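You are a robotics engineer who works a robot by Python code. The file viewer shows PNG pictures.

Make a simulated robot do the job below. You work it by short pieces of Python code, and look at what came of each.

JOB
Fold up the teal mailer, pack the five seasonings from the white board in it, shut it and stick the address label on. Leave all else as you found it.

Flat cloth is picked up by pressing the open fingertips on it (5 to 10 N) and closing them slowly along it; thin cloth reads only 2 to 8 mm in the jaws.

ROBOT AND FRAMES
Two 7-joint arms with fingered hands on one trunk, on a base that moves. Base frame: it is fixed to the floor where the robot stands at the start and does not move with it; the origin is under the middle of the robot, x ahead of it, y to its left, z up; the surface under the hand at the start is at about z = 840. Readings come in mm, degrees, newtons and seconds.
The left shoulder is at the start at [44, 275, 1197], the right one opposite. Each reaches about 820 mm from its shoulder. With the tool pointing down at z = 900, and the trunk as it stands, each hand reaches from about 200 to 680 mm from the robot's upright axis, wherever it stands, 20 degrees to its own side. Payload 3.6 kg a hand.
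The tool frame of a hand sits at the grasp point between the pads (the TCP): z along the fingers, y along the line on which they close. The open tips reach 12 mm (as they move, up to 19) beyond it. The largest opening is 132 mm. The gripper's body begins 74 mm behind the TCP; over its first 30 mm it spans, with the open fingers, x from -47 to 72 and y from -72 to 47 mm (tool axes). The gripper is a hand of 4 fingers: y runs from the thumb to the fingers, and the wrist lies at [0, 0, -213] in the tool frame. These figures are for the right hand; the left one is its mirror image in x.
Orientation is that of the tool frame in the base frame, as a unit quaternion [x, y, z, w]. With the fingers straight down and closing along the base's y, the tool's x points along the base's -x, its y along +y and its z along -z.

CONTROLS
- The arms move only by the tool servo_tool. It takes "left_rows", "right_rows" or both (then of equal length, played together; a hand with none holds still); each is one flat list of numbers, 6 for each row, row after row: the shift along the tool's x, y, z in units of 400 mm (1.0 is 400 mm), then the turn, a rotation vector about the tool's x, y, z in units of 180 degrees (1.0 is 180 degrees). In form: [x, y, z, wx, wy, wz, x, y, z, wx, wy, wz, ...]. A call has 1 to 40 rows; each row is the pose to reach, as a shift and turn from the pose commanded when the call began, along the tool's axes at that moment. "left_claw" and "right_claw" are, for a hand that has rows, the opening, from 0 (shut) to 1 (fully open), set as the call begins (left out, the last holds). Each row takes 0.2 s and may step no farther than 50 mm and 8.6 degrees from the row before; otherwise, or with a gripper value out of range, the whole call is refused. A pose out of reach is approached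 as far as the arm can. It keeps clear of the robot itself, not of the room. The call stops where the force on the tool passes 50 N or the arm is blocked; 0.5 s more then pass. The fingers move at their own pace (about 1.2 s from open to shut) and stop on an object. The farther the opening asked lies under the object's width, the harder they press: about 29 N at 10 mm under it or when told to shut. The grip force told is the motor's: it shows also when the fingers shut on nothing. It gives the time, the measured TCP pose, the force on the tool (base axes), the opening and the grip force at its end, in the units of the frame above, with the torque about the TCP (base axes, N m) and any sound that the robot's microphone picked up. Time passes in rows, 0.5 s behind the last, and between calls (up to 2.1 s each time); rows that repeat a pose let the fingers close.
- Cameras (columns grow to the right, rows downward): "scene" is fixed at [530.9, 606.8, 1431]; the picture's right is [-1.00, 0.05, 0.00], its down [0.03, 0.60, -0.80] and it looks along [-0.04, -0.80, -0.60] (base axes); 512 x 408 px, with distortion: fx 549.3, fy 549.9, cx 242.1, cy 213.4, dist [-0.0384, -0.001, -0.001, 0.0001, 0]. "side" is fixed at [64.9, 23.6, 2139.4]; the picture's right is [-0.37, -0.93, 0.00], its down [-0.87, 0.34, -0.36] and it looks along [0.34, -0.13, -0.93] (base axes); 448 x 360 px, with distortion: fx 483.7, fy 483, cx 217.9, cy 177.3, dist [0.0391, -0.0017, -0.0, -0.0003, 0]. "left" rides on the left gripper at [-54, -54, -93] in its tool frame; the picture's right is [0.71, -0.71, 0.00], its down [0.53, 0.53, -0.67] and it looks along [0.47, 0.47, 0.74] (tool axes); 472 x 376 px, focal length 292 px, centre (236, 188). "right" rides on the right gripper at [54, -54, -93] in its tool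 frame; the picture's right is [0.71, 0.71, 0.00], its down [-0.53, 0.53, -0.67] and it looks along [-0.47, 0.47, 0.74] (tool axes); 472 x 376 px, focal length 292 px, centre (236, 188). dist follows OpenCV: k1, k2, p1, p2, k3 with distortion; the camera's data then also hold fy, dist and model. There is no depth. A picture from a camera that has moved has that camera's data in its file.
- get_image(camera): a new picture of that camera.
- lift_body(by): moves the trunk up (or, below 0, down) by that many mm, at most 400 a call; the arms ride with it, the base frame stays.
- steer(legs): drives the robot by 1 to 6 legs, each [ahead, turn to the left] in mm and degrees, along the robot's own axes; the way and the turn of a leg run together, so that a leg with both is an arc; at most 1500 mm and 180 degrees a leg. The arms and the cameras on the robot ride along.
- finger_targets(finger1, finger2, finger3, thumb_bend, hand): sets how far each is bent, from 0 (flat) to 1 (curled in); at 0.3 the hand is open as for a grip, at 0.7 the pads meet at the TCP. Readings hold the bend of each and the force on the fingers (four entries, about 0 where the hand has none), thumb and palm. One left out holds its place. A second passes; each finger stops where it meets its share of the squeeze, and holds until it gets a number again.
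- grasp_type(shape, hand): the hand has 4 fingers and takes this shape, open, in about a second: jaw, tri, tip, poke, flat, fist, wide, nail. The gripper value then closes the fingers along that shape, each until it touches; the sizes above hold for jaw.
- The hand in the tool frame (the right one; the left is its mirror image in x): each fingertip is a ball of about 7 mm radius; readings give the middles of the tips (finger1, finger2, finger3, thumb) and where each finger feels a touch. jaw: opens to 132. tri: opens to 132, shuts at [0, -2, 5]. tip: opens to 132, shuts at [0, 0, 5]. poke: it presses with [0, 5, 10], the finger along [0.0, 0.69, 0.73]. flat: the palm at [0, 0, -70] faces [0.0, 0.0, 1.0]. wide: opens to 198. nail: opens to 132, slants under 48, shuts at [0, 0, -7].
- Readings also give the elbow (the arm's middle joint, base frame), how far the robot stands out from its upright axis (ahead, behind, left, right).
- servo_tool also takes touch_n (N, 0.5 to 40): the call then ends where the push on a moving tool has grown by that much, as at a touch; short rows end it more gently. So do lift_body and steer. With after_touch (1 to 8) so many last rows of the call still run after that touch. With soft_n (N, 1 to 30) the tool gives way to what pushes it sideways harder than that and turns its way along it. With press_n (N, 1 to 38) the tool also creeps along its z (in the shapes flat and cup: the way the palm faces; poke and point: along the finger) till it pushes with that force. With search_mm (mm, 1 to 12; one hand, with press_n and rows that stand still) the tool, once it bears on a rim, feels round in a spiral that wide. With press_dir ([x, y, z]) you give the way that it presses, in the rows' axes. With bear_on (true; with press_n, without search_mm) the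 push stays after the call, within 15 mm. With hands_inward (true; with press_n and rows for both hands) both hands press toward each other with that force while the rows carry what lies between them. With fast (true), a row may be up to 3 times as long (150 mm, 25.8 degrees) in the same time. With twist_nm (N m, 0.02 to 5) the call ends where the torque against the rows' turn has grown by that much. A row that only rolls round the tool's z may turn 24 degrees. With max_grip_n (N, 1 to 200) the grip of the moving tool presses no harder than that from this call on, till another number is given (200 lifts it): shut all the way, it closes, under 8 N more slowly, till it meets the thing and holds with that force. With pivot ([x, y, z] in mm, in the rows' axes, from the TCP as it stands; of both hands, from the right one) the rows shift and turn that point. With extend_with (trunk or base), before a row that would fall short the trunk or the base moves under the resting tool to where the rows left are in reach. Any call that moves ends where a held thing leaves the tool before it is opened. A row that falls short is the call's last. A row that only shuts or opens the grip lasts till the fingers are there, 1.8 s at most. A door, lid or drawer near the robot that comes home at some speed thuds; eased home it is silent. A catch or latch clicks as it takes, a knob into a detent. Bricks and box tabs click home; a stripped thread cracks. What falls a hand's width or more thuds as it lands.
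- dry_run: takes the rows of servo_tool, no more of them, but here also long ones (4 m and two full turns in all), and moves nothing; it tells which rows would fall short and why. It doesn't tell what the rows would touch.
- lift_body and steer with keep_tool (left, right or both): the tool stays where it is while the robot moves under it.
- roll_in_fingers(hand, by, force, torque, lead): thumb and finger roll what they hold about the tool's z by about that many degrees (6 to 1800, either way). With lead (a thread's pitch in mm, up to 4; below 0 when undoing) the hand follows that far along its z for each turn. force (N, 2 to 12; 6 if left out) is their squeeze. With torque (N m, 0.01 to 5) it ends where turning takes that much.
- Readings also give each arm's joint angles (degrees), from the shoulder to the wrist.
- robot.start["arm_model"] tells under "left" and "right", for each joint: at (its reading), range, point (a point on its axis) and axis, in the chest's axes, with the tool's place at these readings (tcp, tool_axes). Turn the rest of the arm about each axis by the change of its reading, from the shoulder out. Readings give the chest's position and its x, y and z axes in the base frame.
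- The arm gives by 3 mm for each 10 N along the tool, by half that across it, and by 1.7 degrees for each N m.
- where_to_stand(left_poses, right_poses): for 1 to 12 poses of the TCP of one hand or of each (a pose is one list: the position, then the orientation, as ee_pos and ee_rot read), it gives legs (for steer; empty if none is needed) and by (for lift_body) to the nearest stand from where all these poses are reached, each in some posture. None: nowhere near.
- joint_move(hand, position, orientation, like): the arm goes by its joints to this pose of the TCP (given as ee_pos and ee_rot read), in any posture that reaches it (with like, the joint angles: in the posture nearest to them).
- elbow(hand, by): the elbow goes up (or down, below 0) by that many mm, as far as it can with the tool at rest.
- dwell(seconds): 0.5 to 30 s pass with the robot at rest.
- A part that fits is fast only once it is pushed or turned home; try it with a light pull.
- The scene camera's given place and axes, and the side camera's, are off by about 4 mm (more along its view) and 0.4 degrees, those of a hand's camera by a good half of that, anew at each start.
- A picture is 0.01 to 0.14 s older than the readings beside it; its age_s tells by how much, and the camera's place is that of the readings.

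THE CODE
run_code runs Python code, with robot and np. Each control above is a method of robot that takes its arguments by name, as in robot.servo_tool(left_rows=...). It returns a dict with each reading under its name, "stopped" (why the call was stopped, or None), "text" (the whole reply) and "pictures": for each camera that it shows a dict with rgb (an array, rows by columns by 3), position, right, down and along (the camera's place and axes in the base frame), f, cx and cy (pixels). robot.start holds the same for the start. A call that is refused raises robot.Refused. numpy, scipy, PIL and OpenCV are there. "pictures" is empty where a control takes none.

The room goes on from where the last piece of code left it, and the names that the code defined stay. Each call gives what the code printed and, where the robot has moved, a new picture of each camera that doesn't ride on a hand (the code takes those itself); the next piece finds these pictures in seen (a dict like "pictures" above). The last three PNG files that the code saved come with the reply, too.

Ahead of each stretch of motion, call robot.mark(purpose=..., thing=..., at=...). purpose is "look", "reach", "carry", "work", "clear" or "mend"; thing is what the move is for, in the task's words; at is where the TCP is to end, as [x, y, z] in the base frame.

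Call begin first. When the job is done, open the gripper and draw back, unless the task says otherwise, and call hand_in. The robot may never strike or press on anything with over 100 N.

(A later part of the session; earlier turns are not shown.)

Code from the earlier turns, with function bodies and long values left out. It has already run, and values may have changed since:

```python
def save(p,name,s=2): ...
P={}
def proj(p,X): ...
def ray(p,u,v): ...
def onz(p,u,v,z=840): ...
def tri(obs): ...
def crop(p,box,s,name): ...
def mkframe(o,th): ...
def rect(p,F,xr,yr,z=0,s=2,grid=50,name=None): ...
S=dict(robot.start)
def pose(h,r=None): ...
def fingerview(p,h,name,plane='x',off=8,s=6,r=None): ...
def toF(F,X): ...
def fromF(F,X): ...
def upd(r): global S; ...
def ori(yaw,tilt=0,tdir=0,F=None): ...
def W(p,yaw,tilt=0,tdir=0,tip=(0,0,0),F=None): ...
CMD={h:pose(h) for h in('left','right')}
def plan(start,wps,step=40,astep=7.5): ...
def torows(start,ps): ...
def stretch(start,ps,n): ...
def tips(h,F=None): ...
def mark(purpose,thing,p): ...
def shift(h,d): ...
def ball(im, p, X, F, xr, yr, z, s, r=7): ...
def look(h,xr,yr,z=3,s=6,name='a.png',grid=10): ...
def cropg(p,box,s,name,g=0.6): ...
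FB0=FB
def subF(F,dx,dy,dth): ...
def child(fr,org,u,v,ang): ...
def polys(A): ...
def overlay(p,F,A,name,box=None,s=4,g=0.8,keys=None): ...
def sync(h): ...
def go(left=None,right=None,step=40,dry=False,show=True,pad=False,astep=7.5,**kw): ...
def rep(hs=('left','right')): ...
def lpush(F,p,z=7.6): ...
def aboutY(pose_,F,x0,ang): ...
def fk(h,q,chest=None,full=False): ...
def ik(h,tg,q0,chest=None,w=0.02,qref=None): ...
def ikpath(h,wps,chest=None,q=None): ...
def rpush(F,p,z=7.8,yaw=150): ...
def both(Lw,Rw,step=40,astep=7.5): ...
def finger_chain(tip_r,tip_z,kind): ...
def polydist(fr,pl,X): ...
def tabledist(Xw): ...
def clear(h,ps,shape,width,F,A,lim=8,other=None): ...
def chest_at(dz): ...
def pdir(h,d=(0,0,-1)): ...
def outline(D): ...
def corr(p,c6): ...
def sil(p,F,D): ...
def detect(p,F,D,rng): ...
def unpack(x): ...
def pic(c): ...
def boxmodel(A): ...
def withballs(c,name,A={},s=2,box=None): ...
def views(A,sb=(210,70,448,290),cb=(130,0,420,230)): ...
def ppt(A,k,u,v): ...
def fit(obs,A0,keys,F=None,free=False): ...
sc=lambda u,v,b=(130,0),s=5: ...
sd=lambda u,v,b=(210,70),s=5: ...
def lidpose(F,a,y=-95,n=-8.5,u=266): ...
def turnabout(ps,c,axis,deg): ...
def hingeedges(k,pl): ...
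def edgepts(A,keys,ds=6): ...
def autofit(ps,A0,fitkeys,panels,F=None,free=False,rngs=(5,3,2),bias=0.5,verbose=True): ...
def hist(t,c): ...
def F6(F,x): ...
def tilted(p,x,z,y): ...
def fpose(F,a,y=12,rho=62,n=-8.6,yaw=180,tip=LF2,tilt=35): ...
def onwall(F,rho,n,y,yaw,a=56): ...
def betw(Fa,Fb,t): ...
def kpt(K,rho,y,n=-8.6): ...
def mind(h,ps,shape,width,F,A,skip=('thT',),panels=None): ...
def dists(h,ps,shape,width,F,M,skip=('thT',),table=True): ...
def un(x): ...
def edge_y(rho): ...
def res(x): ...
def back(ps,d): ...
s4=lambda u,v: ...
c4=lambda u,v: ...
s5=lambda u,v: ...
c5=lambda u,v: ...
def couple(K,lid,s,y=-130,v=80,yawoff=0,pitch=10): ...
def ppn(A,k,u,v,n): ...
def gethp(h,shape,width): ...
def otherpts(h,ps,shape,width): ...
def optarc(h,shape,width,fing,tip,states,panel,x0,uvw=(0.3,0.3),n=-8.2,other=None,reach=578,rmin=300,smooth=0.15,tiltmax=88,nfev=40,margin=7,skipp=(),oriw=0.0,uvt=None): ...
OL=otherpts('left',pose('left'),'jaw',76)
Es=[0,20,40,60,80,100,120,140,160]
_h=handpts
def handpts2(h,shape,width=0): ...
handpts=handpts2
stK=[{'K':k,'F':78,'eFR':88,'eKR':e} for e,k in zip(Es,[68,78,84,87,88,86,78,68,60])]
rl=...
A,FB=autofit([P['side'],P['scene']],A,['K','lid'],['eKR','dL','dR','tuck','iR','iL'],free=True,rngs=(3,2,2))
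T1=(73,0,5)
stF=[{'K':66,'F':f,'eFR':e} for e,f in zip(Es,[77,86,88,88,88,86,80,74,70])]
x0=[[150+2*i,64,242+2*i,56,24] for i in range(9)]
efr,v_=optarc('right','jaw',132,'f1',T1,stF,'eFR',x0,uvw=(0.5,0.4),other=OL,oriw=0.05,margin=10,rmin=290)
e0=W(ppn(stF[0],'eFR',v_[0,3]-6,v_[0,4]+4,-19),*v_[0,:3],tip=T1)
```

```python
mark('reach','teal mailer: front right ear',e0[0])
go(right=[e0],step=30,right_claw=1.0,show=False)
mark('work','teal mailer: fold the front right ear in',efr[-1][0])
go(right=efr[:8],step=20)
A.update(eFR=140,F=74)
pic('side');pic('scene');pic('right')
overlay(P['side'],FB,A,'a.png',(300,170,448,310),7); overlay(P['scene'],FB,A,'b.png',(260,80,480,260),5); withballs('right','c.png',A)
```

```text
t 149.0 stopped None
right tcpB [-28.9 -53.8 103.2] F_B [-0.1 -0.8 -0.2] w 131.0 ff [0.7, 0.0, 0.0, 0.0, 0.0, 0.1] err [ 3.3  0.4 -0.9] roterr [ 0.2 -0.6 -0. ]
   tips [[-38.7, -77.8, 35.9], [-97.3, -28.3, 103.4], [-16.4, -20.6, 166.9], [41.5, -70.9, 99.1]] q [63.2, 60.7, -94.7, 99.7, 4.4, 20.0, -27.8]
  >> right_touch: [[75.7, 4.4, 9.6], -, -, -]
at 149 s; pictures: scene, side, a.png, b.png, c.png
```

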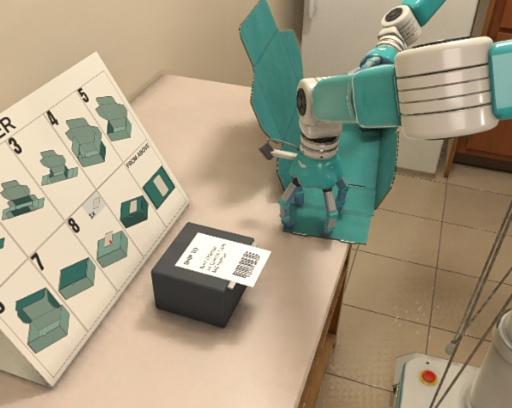

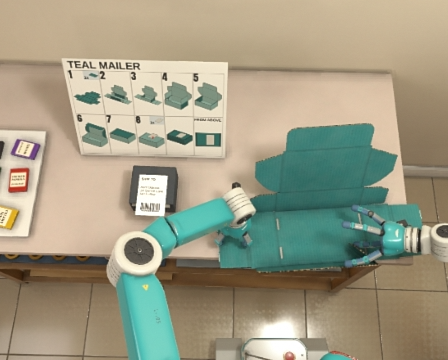

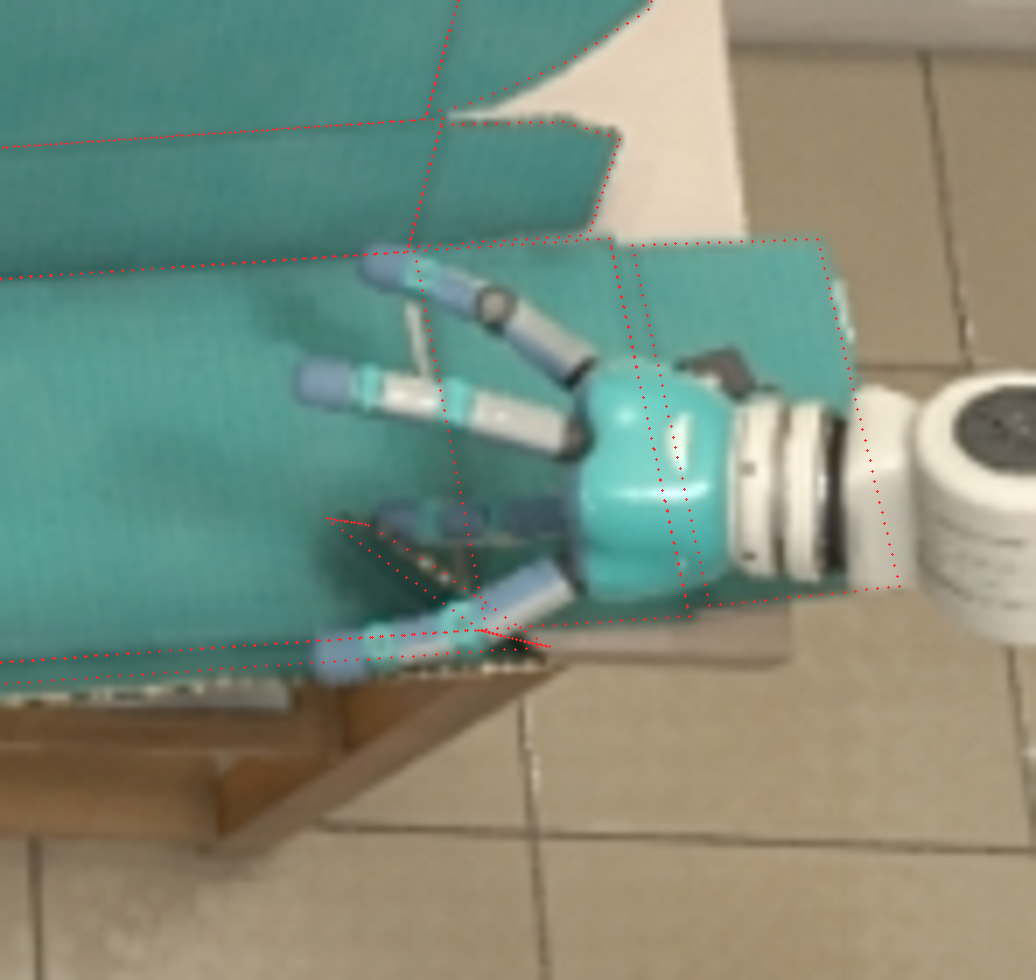

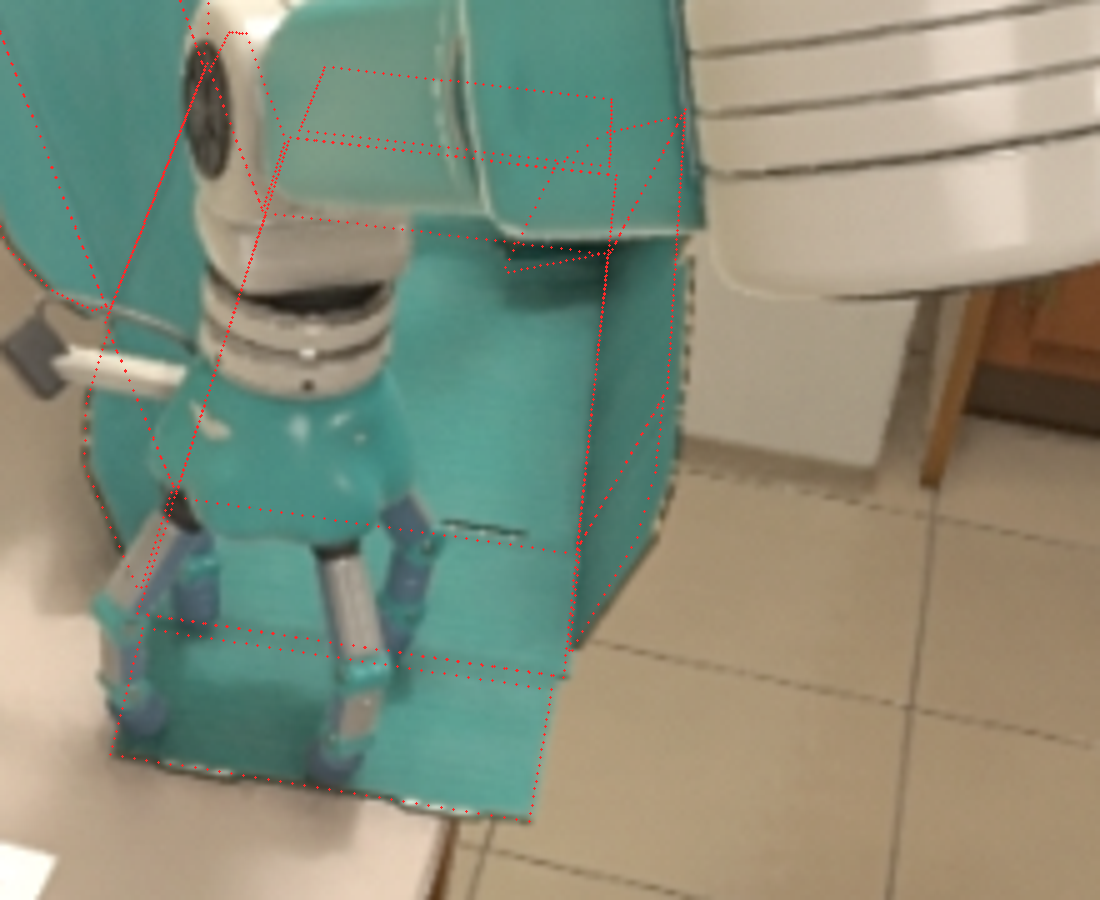

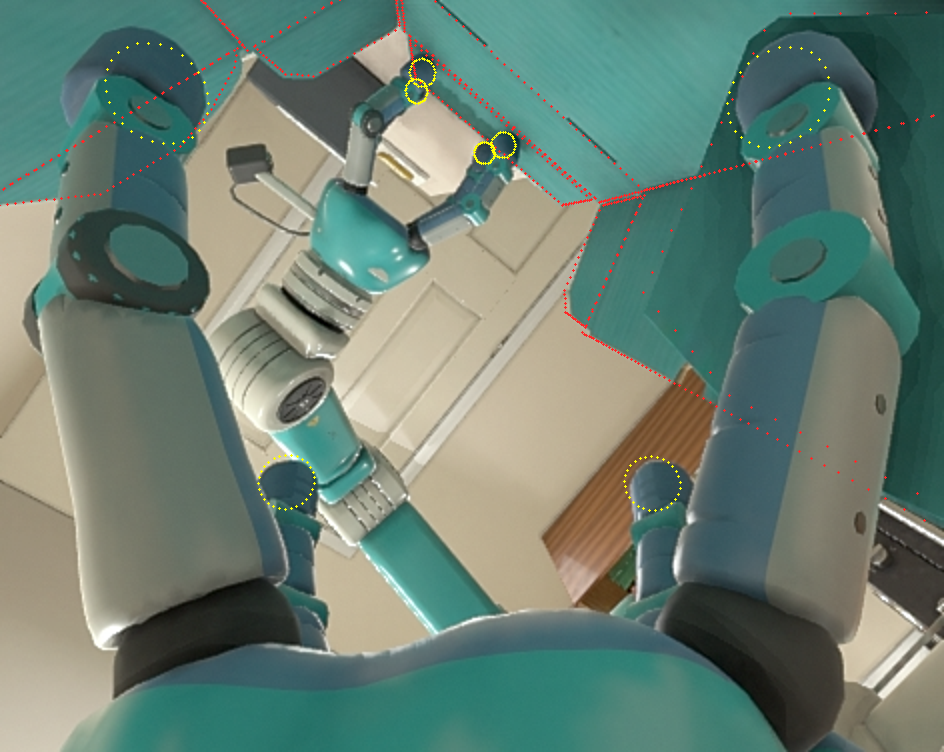

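```python
e2=[W(ppn({'F':f,'eFR':e},'eFR',56,v,-7.5),163,64,255,tip=T1) for f,e,v in((68,150,17),(64,168,15))]
for w_ in e2: print(clear('right',w_,'jaw',132,FB,{'F':64,'eFR':160,'K':66},8))
go(right=e2,step=12)
A.update(eFR=160,F=62)
pic('side');pic('scene');pic('right')
A=autofit([P['scene']],A,['F'],['F','eFL'],rngs=(4,3,2))
overlay(P['side'],FB,A,'a.png',(300,200,448,310),8); overlay(P['scene'],FB,A,'b.png',(260,80,480,260),5); withballs('right','c.png',A)
```

```text
eFR/f1T:-8 eFR/f1c:-5 eFR/f1b:-2
t 150.3 stopped None
right tcpB [-53.1 -36.4  90.1] F_B [0.1 0.3 0.3] w 130.6 ff [0.6, 0.0, 0.1, 0.0, 0.0, 0.0] err [ 3.3  1.4 -0.9] roterr [-0.1 -0.8 -0.3]
   tips [[-62.0, -62.2, 23.5], [-121.8, -11.9, 89.5], [-41.5, -2.1, 153.4], [17.5, -52.6, 86.7]] q [60.4, 59.8, -93.9, 103.4, 3.3, 15.5, -29.8]
  >> right_touch: [[75.9, 4.9, 7.5], -, -, -]
{'F': 68.4} [] [51] rms 1.05
at 150 s; pictures: scene, side, a.png, b.png, c.png
```

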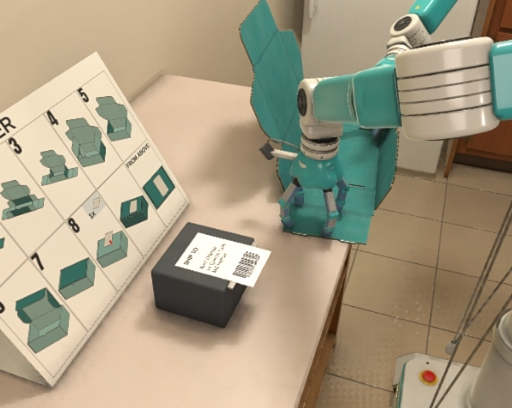

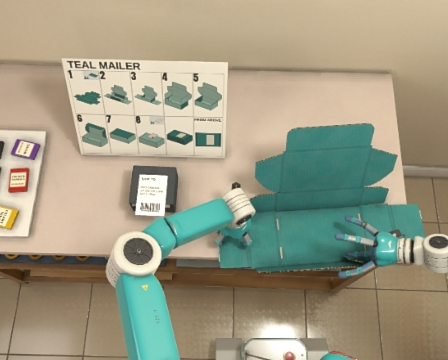

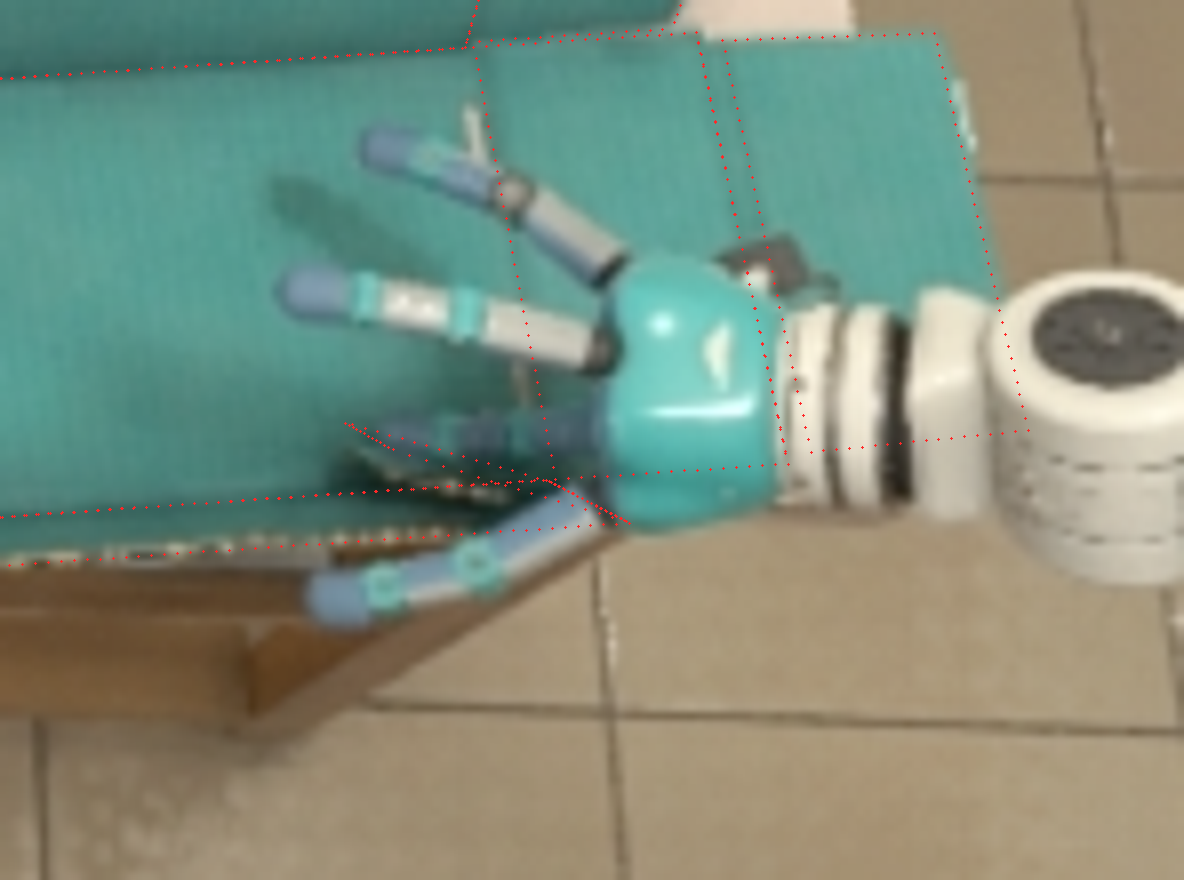

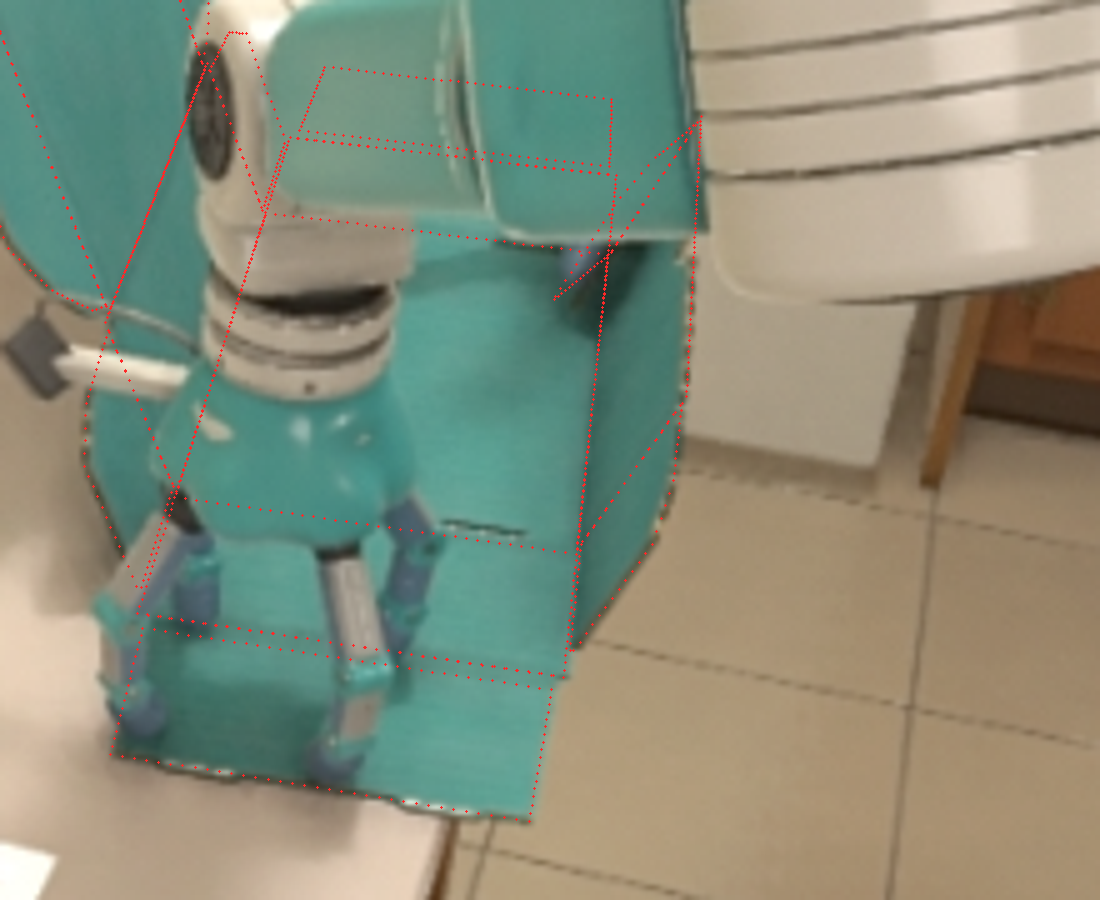

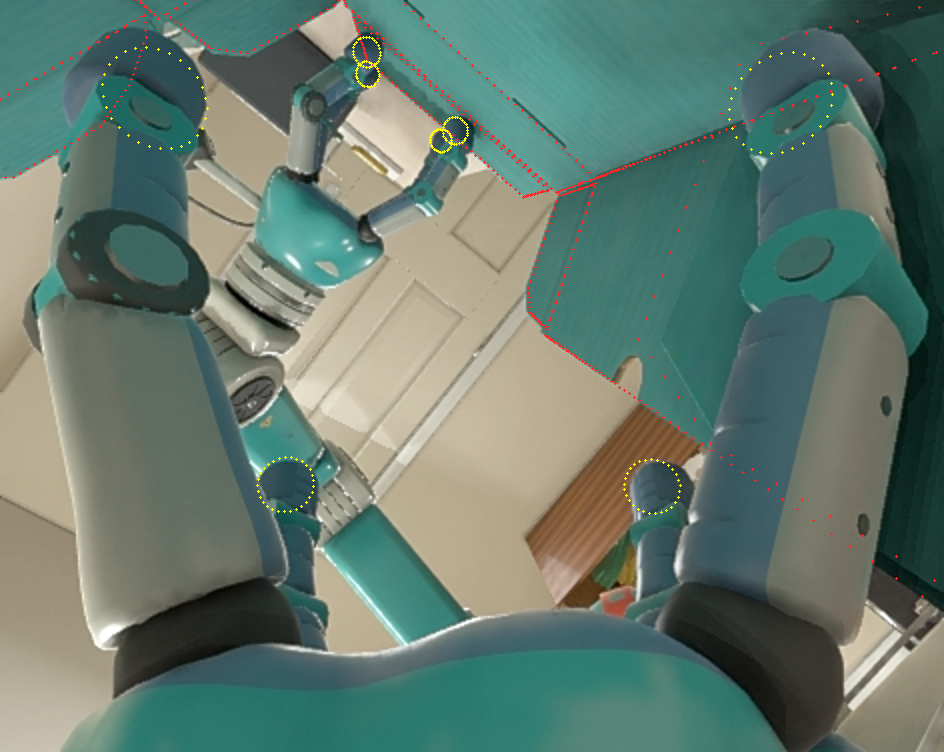

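```python
stK=[{'K':k,'F':72,'eFR':90,'eKR':e} for e,k in zip(Es+[170],[66,76,83,87,88,86,78,68,62,58])]
x0=[[160-6*i,72-i*0.8,255-6.5*i,62,26-i*1.1] for i in range(10)]
ekr,v2=optarc('right','jaw',132,'f1',T1,stK,'eKR',x0,uvw=(0.4,0.4),other=OL,oriw=0.03,margin=9,rmin=290,reach=586,nfev=60)
k0=W(ppn(stK[0],'eKR',66,v2[0,4],-14),*v2[0,:3],tip=T1); k00=W(ppn(stK[0],'eKR',88,v2[0,4]+3,-14),*v2[0,:3],tip=T1); k000=W([55,-212,36],*v2[0,:3],tip=T1)
rel=[efr[7],efr[6],efr[5],efr[4],efr[3]]
for p_ in plan(efr[3],[k000,k00,k0],18): print(np.round(toF(FB,p_[0])),clear('right',p_,'jaw',132,FB,stK[0],10))
go(right=rel+[k000,k00,k0]+ekr,dry=True)
```

```text
cost 19
{'K': 66, 'F': 72, 'eFR': 90} [152.  77. 248.  72.  26.] 586 eKR/f1T:-2 eKR/f1c:-1 eKR/f1b:5
{'K': 76, 'F': 72, 'eFR': 90, 'eKR': 20} [154.  78. 254.  64.  25.] 581 eKR/f1T:0 eKR/f1c:0 eKR/f1b:2
{'K': 83, 'F': 72, 'eFR': 90, 'eKR': 40} [147.  74. 244.  62.  24.] 522 eKR/f1T:0 eKR/f1c:1 eKR/f1b:3
{'K': 87, 'F': 72, 'eFR': 90, 'eKR': 60} [141.  71. 236.  62.  23.] 474 eKR/f1T:0 eKR/f1c:3 eKR/f1b:6
{'K': 88, 'F': 72, 'eFR': 90, 'eKR': 80} [134.  68. 227.  62.  22.] 435 eKR/f1T:0 eKR/f1c:4
{'K': 86, 'F': 72, 'eFR': 90, 'eKR': 100} [125.  65. 216.  62.  20.] 406 eKR/f1T:0 eKR/f1c:4
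{'K': 78, 'F': 72, 'eFR': 90, 'eKR': 120} [122.  63. 202.  63.  21.] 389 eKR/f1T:0 eKR/f1c:5
{'K': 68, 'F': 72, 'eFR': 90, 'eKR': 140} [120.  65. 202.  62.  18.] 403 eKR/f1T:0
{'K': 62, 'F': 72, 'eFR': 90, 'eKR': 160} [117.  66. 200.  62.  17.] 421 eKR/f1T:0
{'K': 58, 'F': 72, 'eFR': 90, 'eKR': 170} [115.  67. 198.  62.  16.] 432 eKR/f1T:0
[  -8. -139.   97.] 
[   4. -150.   99.] 
[  17. -161.  101.] 
[  29. -172.  102.] 
[  41. -182.  104.] 
[  54. -193.  106.] 
[  66. -204.  108.] 
[  82. -202.  103.] 
[  97. -199.   99.] eKR/f1T:10
[ 112. -197.   94.] 
[ 112. -186.   93.] eKR/f1T:6 eKR/f1c:7
[ 111. -175.   91.] eKR/f1b:0 eKR/f1c:0 eKR/f1T:3
26 rows every row is in reach []
at 150 s; pictures: scene, side
```

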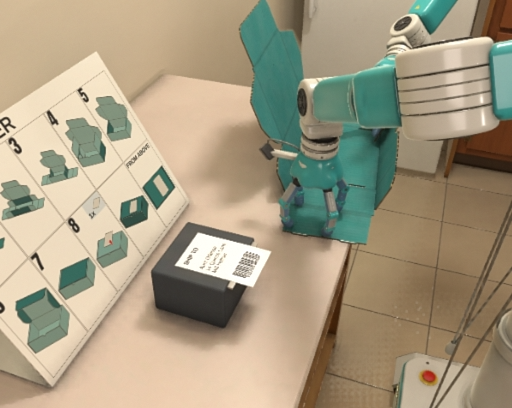

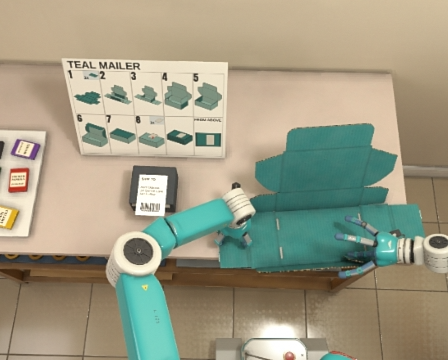

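```python
mark('reach','teal mailer: behind the back right ear',k0[0])
go(right=rel+[k000,k00+(20,),k0+(12,)],step=28)
A.update(eFR=90,F=72)
pic('side');pic('scene');pic('right')
A=autofit([P['scene']],A,['F'],['F','eFL'],rngs=(4,3,2))
overlay(P['side'],FB,A,'a.png',(300,160,448,300),7); overlay(P['scene'],FB,A,'b.png',(260,80,480,260),5); withballs('right','c.png',A)
```

```text
t 154.0 stopped None
right tcpB [ 114.4 -173.1   92.1] F_B [ 0.6 -0.9 -0.4] w 130.8 ff [0.0, 0.0, 0.0, 0.1, 0.0, 0.0] err [3.3 2.  0.7] roterr [ 0.1 -0.7 -0.1]
   tips [[103.7, -180.4, 20.0], [49.5, -140.2, 97.8], [128.8, -156.5, 161.7], [182.4, -197.1, 84.5]] q [58.1, 41.2, -87.0, 35.7, 10.4, 65.5, -24.7]
{'F': 68.8} [] [55] rms 0.87
at 154 s; pictures: scene, side, a.png, b.png, c.png
```

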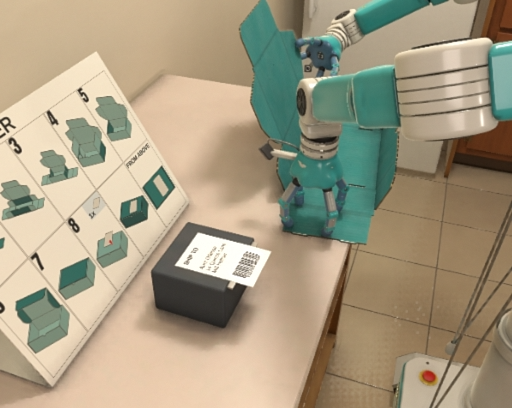

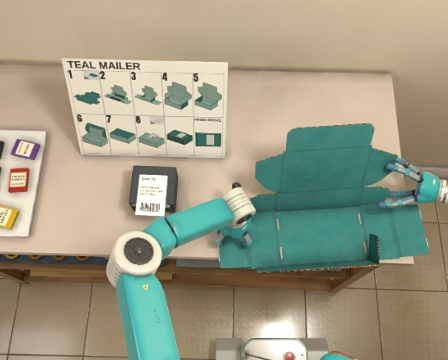

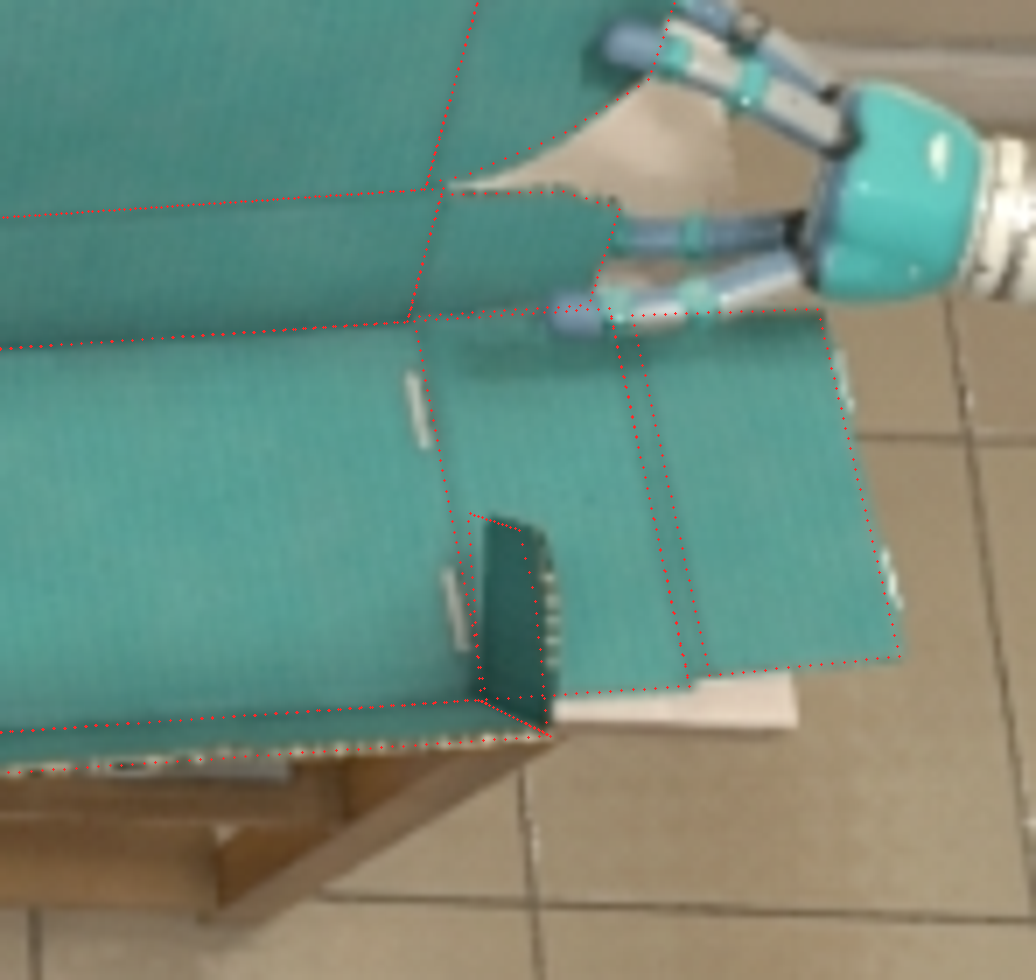

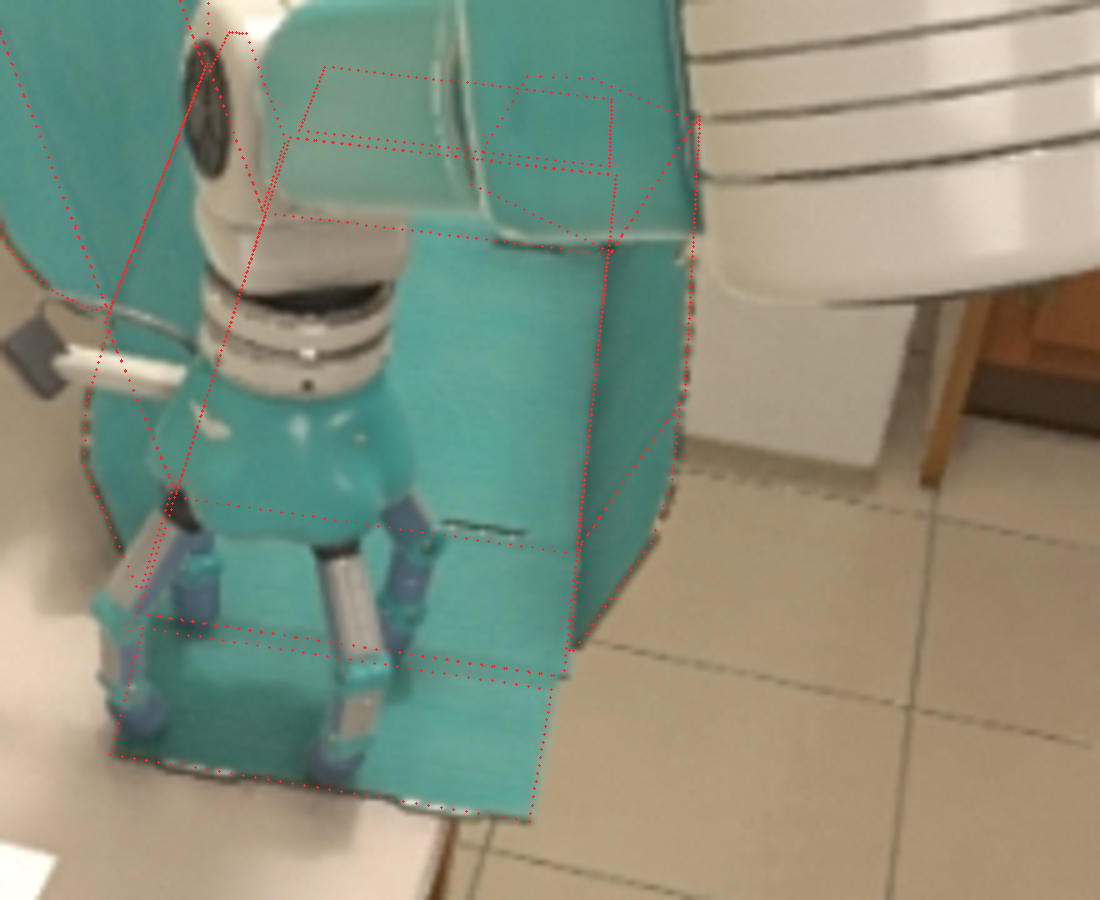

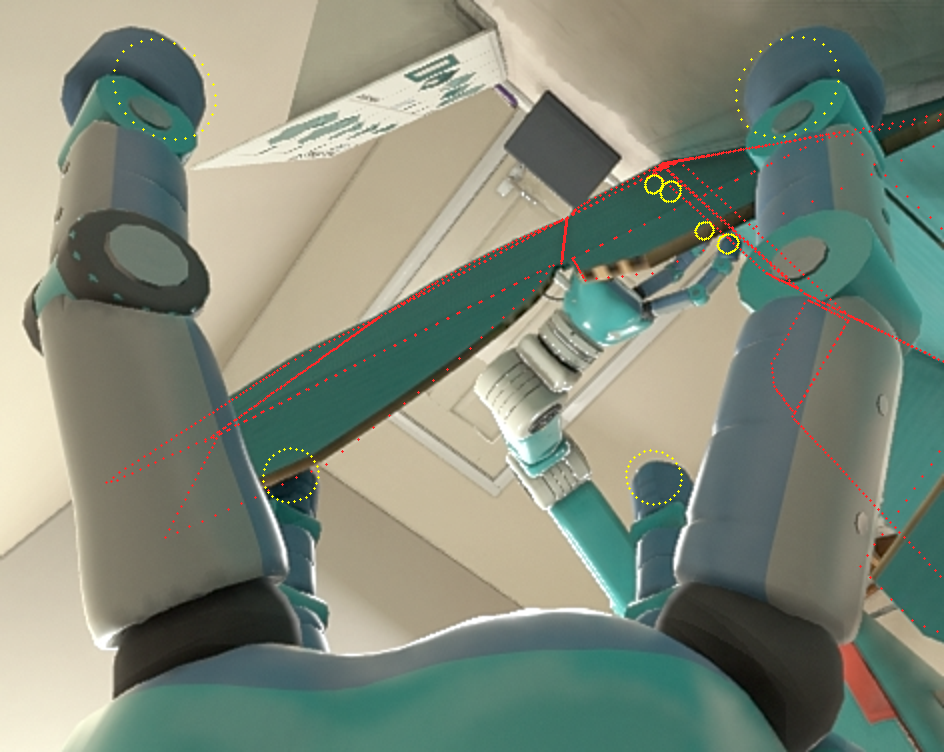

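```python
A['eFR']=84
mark('work','teal mailer: fold the back right ear in',ekr[-1][0])
go(right=ekr[1:],step=20)
A.update(eKR=165,K=60)
pic('side');pic('scene');pic('right')
A=autofit([P['side'],P['scene']],A,['K','lid'],['eKL','dL','tuck'],rngs=(8,5,3,2))
overlay(P['side'],FB,A,'a.png',(290,130,448,300),6); withballs('right','c.png',A)
```

```text
t 157.9 stopped None
right tcpB [ 91.3 -40.6  95.1] F_B [-0.4 -0.4 -0.1] w 130.8 ff [0.7, 0.0, 0.0, 0.1, 0.1, 0.0] err [3.  0.7 1.3] roterr [-0.1 -0.4  0.1]
   tips [[74.1, -56.3, 27.3], [70.4, 28.5, 84.6], [118.8, -22.2, 160.1], [120.5, -106.6, 102.2]] q [31.7, 31.1, -50.1, 98.8, -7.2, -42.3, -40.7]
  >> right_touch: [[75.9, -3.7, 11.2], -, -, -]
{'K': 55.0, 'lid': 0.2} [] [77, 69] rms 0.43
at 158 s; pictures: scene, side, a.png, c.png
```

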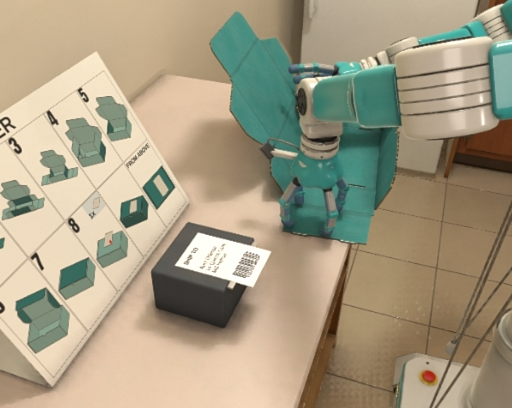

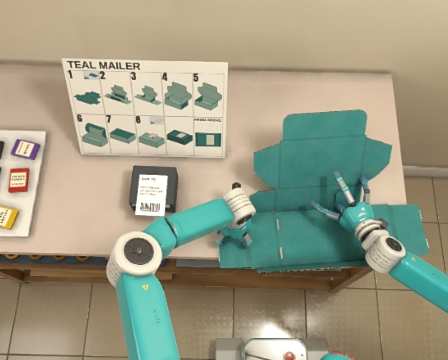

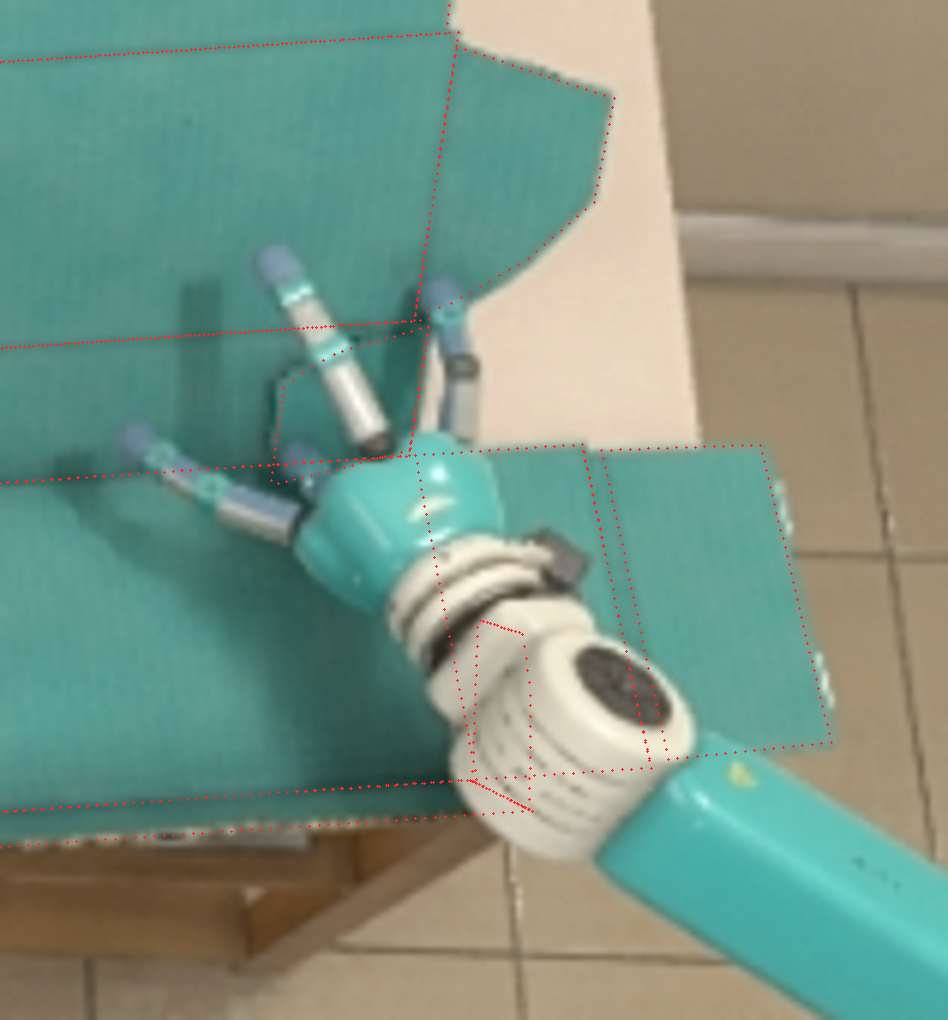

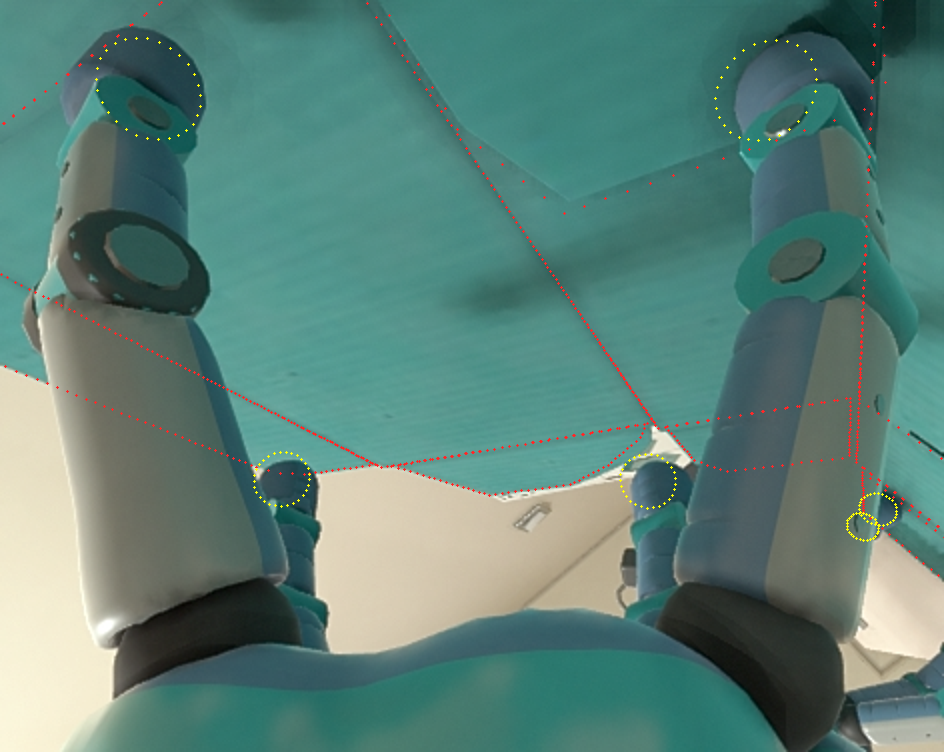

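```python
for x in(-100,0,100): print(toF(FB,fromF(FB0,[x-120,-291-0.047*(x-120),0])))
for y in(-280,-100,100,300): print(toF(FB,fromF(FB0,[-167+0.052*y,y,0])))
print([np.round(toF(FB,fromF(FB0,X))) for X in([-37,352,75],[80,352,75],[128,216,0],[277,210,268])], toF(FB,[489,87,914]),toF(FB,[459,20,915]))
RHold=W([2,-190,19],135)
Ar=dict(K=60,F=69,eFR=84,eKR=84)
relK=[ekr[7],ekr[6],ekr[5],ekr[4],ekr[3]]
toHold=[W([15,-160,100],138,45,238),W([5,-185,60],135,12,240),RHold+(14,)]
for p_ in plan(ekr[3],toHold,15): print(np.round(toF(FB,p_[0])),clear('right',p_,'jaw',132,FB,Ar,8),'|',clear('right',p_,'jaw',76,FB,Ar,8))
OR=otherpts('right',RHold,'jaw',76); TL=(-73,0,5)
stKL=[{'K':k,'F':69,'eFR':84,'eKR':84,'eKL':e} for e,k in zip(Es+[170],[60,70,80,85,86,84,76,66,58,55])]
x0=[[195+5*i,72-i*0.8,98+6*i,62,26-i*1.1] for i in range(10)]
ekl,v3=optarc('left','jaw',132,'f1',TL,stKL,'eKL',x0,uvw=(0.4,0.4),other=OR,oriw=0.03,margin=9,rmin=290,reach=580,nfev=60)
stFL=[{'K':58,'F':f,'eFR':84,'eKR':84,'eKL':85,'eFL':e} for e,f in zip(Es+[170],[69,82,86,87,87,85,78,71,68,66])]
x0=[[205-1*i,65,114-1*i,56,24-i] for i in range(10)]
efl,v4=optarc('left','jaw',132,'f1',TL,stFL,'eFL',x0,uvw=(0.5,0.4),other=OR,oriw=0.05,margin=10,rmin=290)
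```

```text
[-126.4 -231.6    0. ]
[ -26.8 -241.9    0. ]
[  72.8 -252.2    0. ]
[ -88.  -233.1    0. ]
[-68.5 -53.9   0. ]
[-46.8 145.2   0. ]
[-25.2 344.3   0. ]
[array([ 92., 390.,  75.]), array([209., 383.,  75.]), array([249., 245.,   0.]), array([397., 230., 268.])] [ 72.7 495.9  74. ] [ 64.1 423.   75. ]
[  37. -147.   98.]  | 
[  30. -151.   98.]  | 
[  22. -156.   99.]  | 
[  15. -160.  100.]  | 
[  13. -165.   92.] eFR/f2T:7 | 
[  11. -170.   84.] eFR/f2T:-3 eFR/f2c:3 | 
[   9. -175.   76.] eFR/f2T:-8 eFR/f2c:-2 eFR/f2b:6 eKR/f3T:6 | 
[   7. -180.   68.] eFR/f2T:-3 eKR/f3T:-2 eFR/f2c:2 eKR/f3c:4 eFR/f2b:6 | 
[   5. -185.   60.] eFR/f2T:2 eKR/f3T:3 eFR/f2c:6 eKR/f3c:6 | 
[   4. -187.   46.] eFR/f2T:5 eKR/f3T:5 eFR/f2c:8 | 
[   3. -188.   33.] eFR/f2T:7 eKR/f3T:7 | 
[   2. -190.   19.] iR/f1T:4 iR/thT:4 sR/f2T:4 sR/f3T:4 table/f1T:7 table/f2T:7 table/f3T:7 | iR/f1T:4 iR/thT:4 sR/f2T:4 sR/f3T:4 table/f1T:7 table/f2T:7 table/f3T:7
cost 12
{'K': 60, 'F': 69, 'eFR': 84, 'eKR': 84} [199.  78.  95.  70.  26.] 580 eKL/f1T:-1 eKL/f1c:-1 eKL/f1b:4
{'K': 70, 'F': 69, 'eFR': 84, 'eKR': 84, 'eKL': 20} [203.  76.  98.  62.  25.] 544 eKL/f1T:0 eKL/f1c:0 eKL/f1b:2
{'K': 80, 'F': 69, 'eFR': 84, 'eKR': 84, 'eKL': 40} [208.  74. 105.  62.  24.] 495 eKL/f1T:0 eKL/f1c:3 eKL/f1b:5
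{'K': 85, 'F': 69, 'eFR': 84, 'eKR': 84, 'eKL': 60} [213.  73. 113.  62.  23.] 459 eKL/f1T:0 eKL/f1c:4
{'K': 86, 'F': 69, 'eFR': 84, 'eKR': 84, 'eKL': 80} [219.  73. 121.  62.  22.] 435 eKL/f1T:0 eKL/f1c:5
{'K': 84, 'F': 69, 'eFR': 84, 'eKR': 84, 'eKL': 100} [226.  74. 129.  62.  20.] 423 eKL/f1T:0
{'K': 76, 'F': 69, 'eFR': 84, 'eKR': 84, 'eKL': 120} [226.  76. 138.  63.  19.] 419 eKL/f1T:0
{'K': 66, 'F': 69, 'eFR': 84, 'eKR': 84, 'eKL': 140} [229.  73. 142.  62.  18.] 435 eKL/f1T:0
{'K': 58, 'F': 69, 'eFR': 84, 'eKR': 84, 'eKL': 160} [233.  71. 147.  62.  17.] 458 eKL/f1T:0
{'K': 55, 'F': 69, 'eFR': 84, 'eKR': 84, 'eKL': 170} [235.  71. 150.  62.  16.] 471 eKL/f1T:0
cost 3
{'K': 58, 'F': 69, 'eFR': 84, 'eKR': 84, 'eKL': 85} [202.  73. 116.  56.  24.] 351 eFL/f1T:0 eFL/f1b:1 eFL/f1c:1
{'K': 58, 'F': 82, 'eFR': 84, 'eKR': 84, 'eKL': 85, 'eFL': 20} [201.  72. 114.  56.  23.] 368 eFL/f1T:0 eFL/f1c:4
{'K': 58, 'F': 86, 'eFR': 84, 'eKR': 84, 'eKL': 85, 'eFL': 40} [200.  73. 113.  56.  22.] 388 eFL/f1T:0 eFL/f1c:6
{'K': 58, 'F': 87, 'eFR': 84, 'eKR': 84, 'eKL': 85, 'eFL': 60} [198.  74. 110.  56.  21.] 408 eFL/f1T:0
{'K': 58, 'F': 87, 'eFR': 84, 'eKR': 84, 'eKL': 85, 'eFL': 80} [195.  77. 108.  56.  21.] 426 eFL/f1T:0
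{'K': 58, 'F': 85, 'eFR': 84, 'eKR': 84, 'eKL': 85, 'eFL': 100} [188.  75. 104.  55.  21.] 434 eFL/f1T:0
{'K': 58, 'F': 78, 'eFR': 84, 'eKR': 84, 'eKL': 85, 'eFL': 120} [192.  72. 105.  56.  18.] 427 eFL/f1T:0 eFL/f1c:5
{'K': 58, 'F': 71, 'eFR': 84, 'eKR': 84, 'eKL': 85, 'eFL': 140} [194.  69. 105.  56.  17.] 420 eFL/f1T:0 eFL/f1c:4
{'K': 58, 'F': 68, 'eFR': 84, 'eKR': 84, 'eKL': 85, 'eFL': 160} [195.  67. 105.  56.  16.] 416 eFL/f1T:0 eFL/f1c:3 eFL/f1b:5
{'K': 58, 'F': 66, 'eFR': 84, 'eKR': 84, 'eKL': 85, 'eFL': 170} [195.  65. 104.  56.  15.] 415 eFL/f1T:0 eFL/f1c:2 eFL/f1b:5
at 158 s; pictures: none, as the robot has not moved
```

```python
_td=tabledist
def envdist(Xw):
    X=toF(FB0,Xw)
    def bx(lo,hi): return np.linalg.norm(np.maximum(np.maximum(np.array(lo)-X,X-np.array(hi)),0),axis=1)
    d=np.minimum(bx((-37,350,0),(82,477,78)),bx((-72,372,70),(0,462,78)))
    nrm_=np.array([-268,149.])/np.hypot(268,149); f=np.maximum((X[:,0]-128)*nrm_[0]+X[:,2]*nrm_[1],X[:,2]-270); s_=np.maximum(208-X[:,1],X[:,1]-635)
    d=np.minimum(d,np.hypot(np.maximum(f,0),np.maximum(s_,0)))
    return np.minimum(d,420-X[:,0])
def tabledist(Xw): return np.minimum(_td(Xw),envdist(Xw)-12)
x0=[[200+5*i,68-i*0.3,102+5.5*i,62,26-i*1.1] for i in range(10)]
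ekl,v3=optarc('left','jaw',132,'f1',TL,stKL,'eKL',x0,uvw=(0.4,0.4),other=OR,oriw=0.05,margin=9,rmin=290,reach=575,nfev=60)
Al=dict(Ar,K=58)
l0=W(ppn(Al,'eKL',64,v3[0,4],-15),*v3[0,:3],tip=TL); l00=W(ppn(Al,'eKL',90,v3[0,4]+5,-15),*v3[0,:3],tip=TL)
Lup=shift('left',[0,5,55]); Lmid=W([70,225,105],165,35,100)
for p_ in plan(Lup,[Lmid,l00,l0],18): print(np.round(toF(FB,p_[0])),clear('left',p_,'jaw',132,FB,Al,10),'| env %.0f'%(envdist(otherpts('left',p_,'jaw',132)[0])-otherpts('left',p_,'jaw',132)[1]).min())
go(left=[Lup,Lmid,l00,l0]+ekl,dry=True); ikpath('left',[Lup,Lmid,l00,l0]+ekl[::3])
```

```text
cost 14
{'K': 60, 'F': 69, 'eFR': 84, 'eKR': 84} [201.  70.  94.  71.  26.] 575 eKL/f1T:-1 eKL/f1c:-1 eKL/f1b:3
{'K': 70, 'F': 69, 'eFR': 84, 'eKR': 84, 'eKL': 20} [203.  72.  98.  62.  25.] 540 eKL/f1T:0 eKL/f1c:0 eKL/f1b:1
{'K': 80, 'F': 69, 'eFR': 84, 'eKR': 84, 'eKL': 40} [209.  71. 108.  62.  24.] 483 eKL/f1T:0 eKL/f1c:2 eKL/f1b:4
{'K': 85, 'F': 69, 'eFR': 84, 'eKR': 84, 'eKL': 60} [215.  70. 116.  62.  23.] 448 eKL/f1T:0 eKL/f1c:4
{'K': 86, 'F': 69, 'eFR': 84, 'eKR': 84, 'eKL': 80} [222.  70. 124.  62.  22.] 426 eKL/f1T:0 eKL/f1c:5
{'K': 84, 'F': 69, 'eFR': 84, 'eKR': 84, 'eKL': 100} [229.  72. 133.  62.  20.] 417 eKL/f1T:0 eKL/f1c:6
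{'K': 76, 'F': 69, 'eFR': 84, 'eKR': 84, 'eKL': 120} [229.  74. 141.  63.  19.] 417 eKL/f1T:0
{'K': 66, 'F': 69, 'eFR': 84, 'eKR': 84, 'eKL': 140} [233.  71. 144.  62.  18.] 435 eKL/f1T:0
{'K': 58, 'F': 69, 'eFR': 84, 'eKR': 84, 'eKL': 160} [237.  71. 149.  62.  17.] 458 eKL/f1T:0
{'K': 55, 'F': 69, 'eFR': 84, 'eKR': 84, 'eKL': 170} [239.  72. 153.  62.  16.] 471 eKL/f1T:0
[ 33. 244.  68.]  | env 88
[ 39. 241.  74.]  | env 87
[ 46. 237.  80.]  | env 88
[ 52. 234.  86.]  | env 89
[ 58. 231.  93.]  | env 91
[ 64. 228.  99.]  | env 93
[ 70. 225. 105.]  | env 95
[ 78. 220. 102.]  | env 83
[ 87. 215. 100.]  | env 69
[ 95. 210.  97.]  | env 57
[103. 205.  95.]  | env 50
[112. 200.  92.]  | env 48
[120. 195.  90.]  | env 47
[129. 189.  87.] dL/f3T:7 dL/f3c:8 dL/f3b:9 | env 29
[127. 176.  85.] dL/f3T:7 eKL/f1T:7 dL/f3c:8 eKL/f1c:8 dL/f3b:9 | env 28
[126. 163.  83.] eKL/f1b:2 eKL/f1c:2 eKL/f1T:5 dL/f3T:7 dL/f3c:8 dL/f3b:9 table/f1T:9 | env 31
31 rows every row is in reach []
0 [ 78.  41. -91.  86. -93.  67.  13.] err 0 0 elbow [-246.  425.  386.]
1 [ 64.  52. -74.  85. -77.  47.  24.] err 0 0 elbow [-287.  491.  352.]
2 [ 53.  29. -51.  40. -42.  62.   8.] err 0 0 elbow [-283.  405.  257.]
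3 [ 53.  27. -52.  41. -42.  59.   8.] err 0 0 elbow [-281.  392.  254.]
4 [ 52.  30. -53.  46. -42.  58.  10.] err 0 0 elbow [-287.  409.  253.]
5 [  28.   34.  -40.   95. -102.   28.   62.] err 0 0 elbow [-387.  462.  179.]
6 [   4.  -10.  -18.  102. -161.   38.   61.] err 0 0 elbow [-509.  253.  101.]
7 [  12.  -20.   -9.   85. -161.   28.   51.] err 10 8 elbow [-477.  203.  123.]
at 158 s; pictures: scene, side
```

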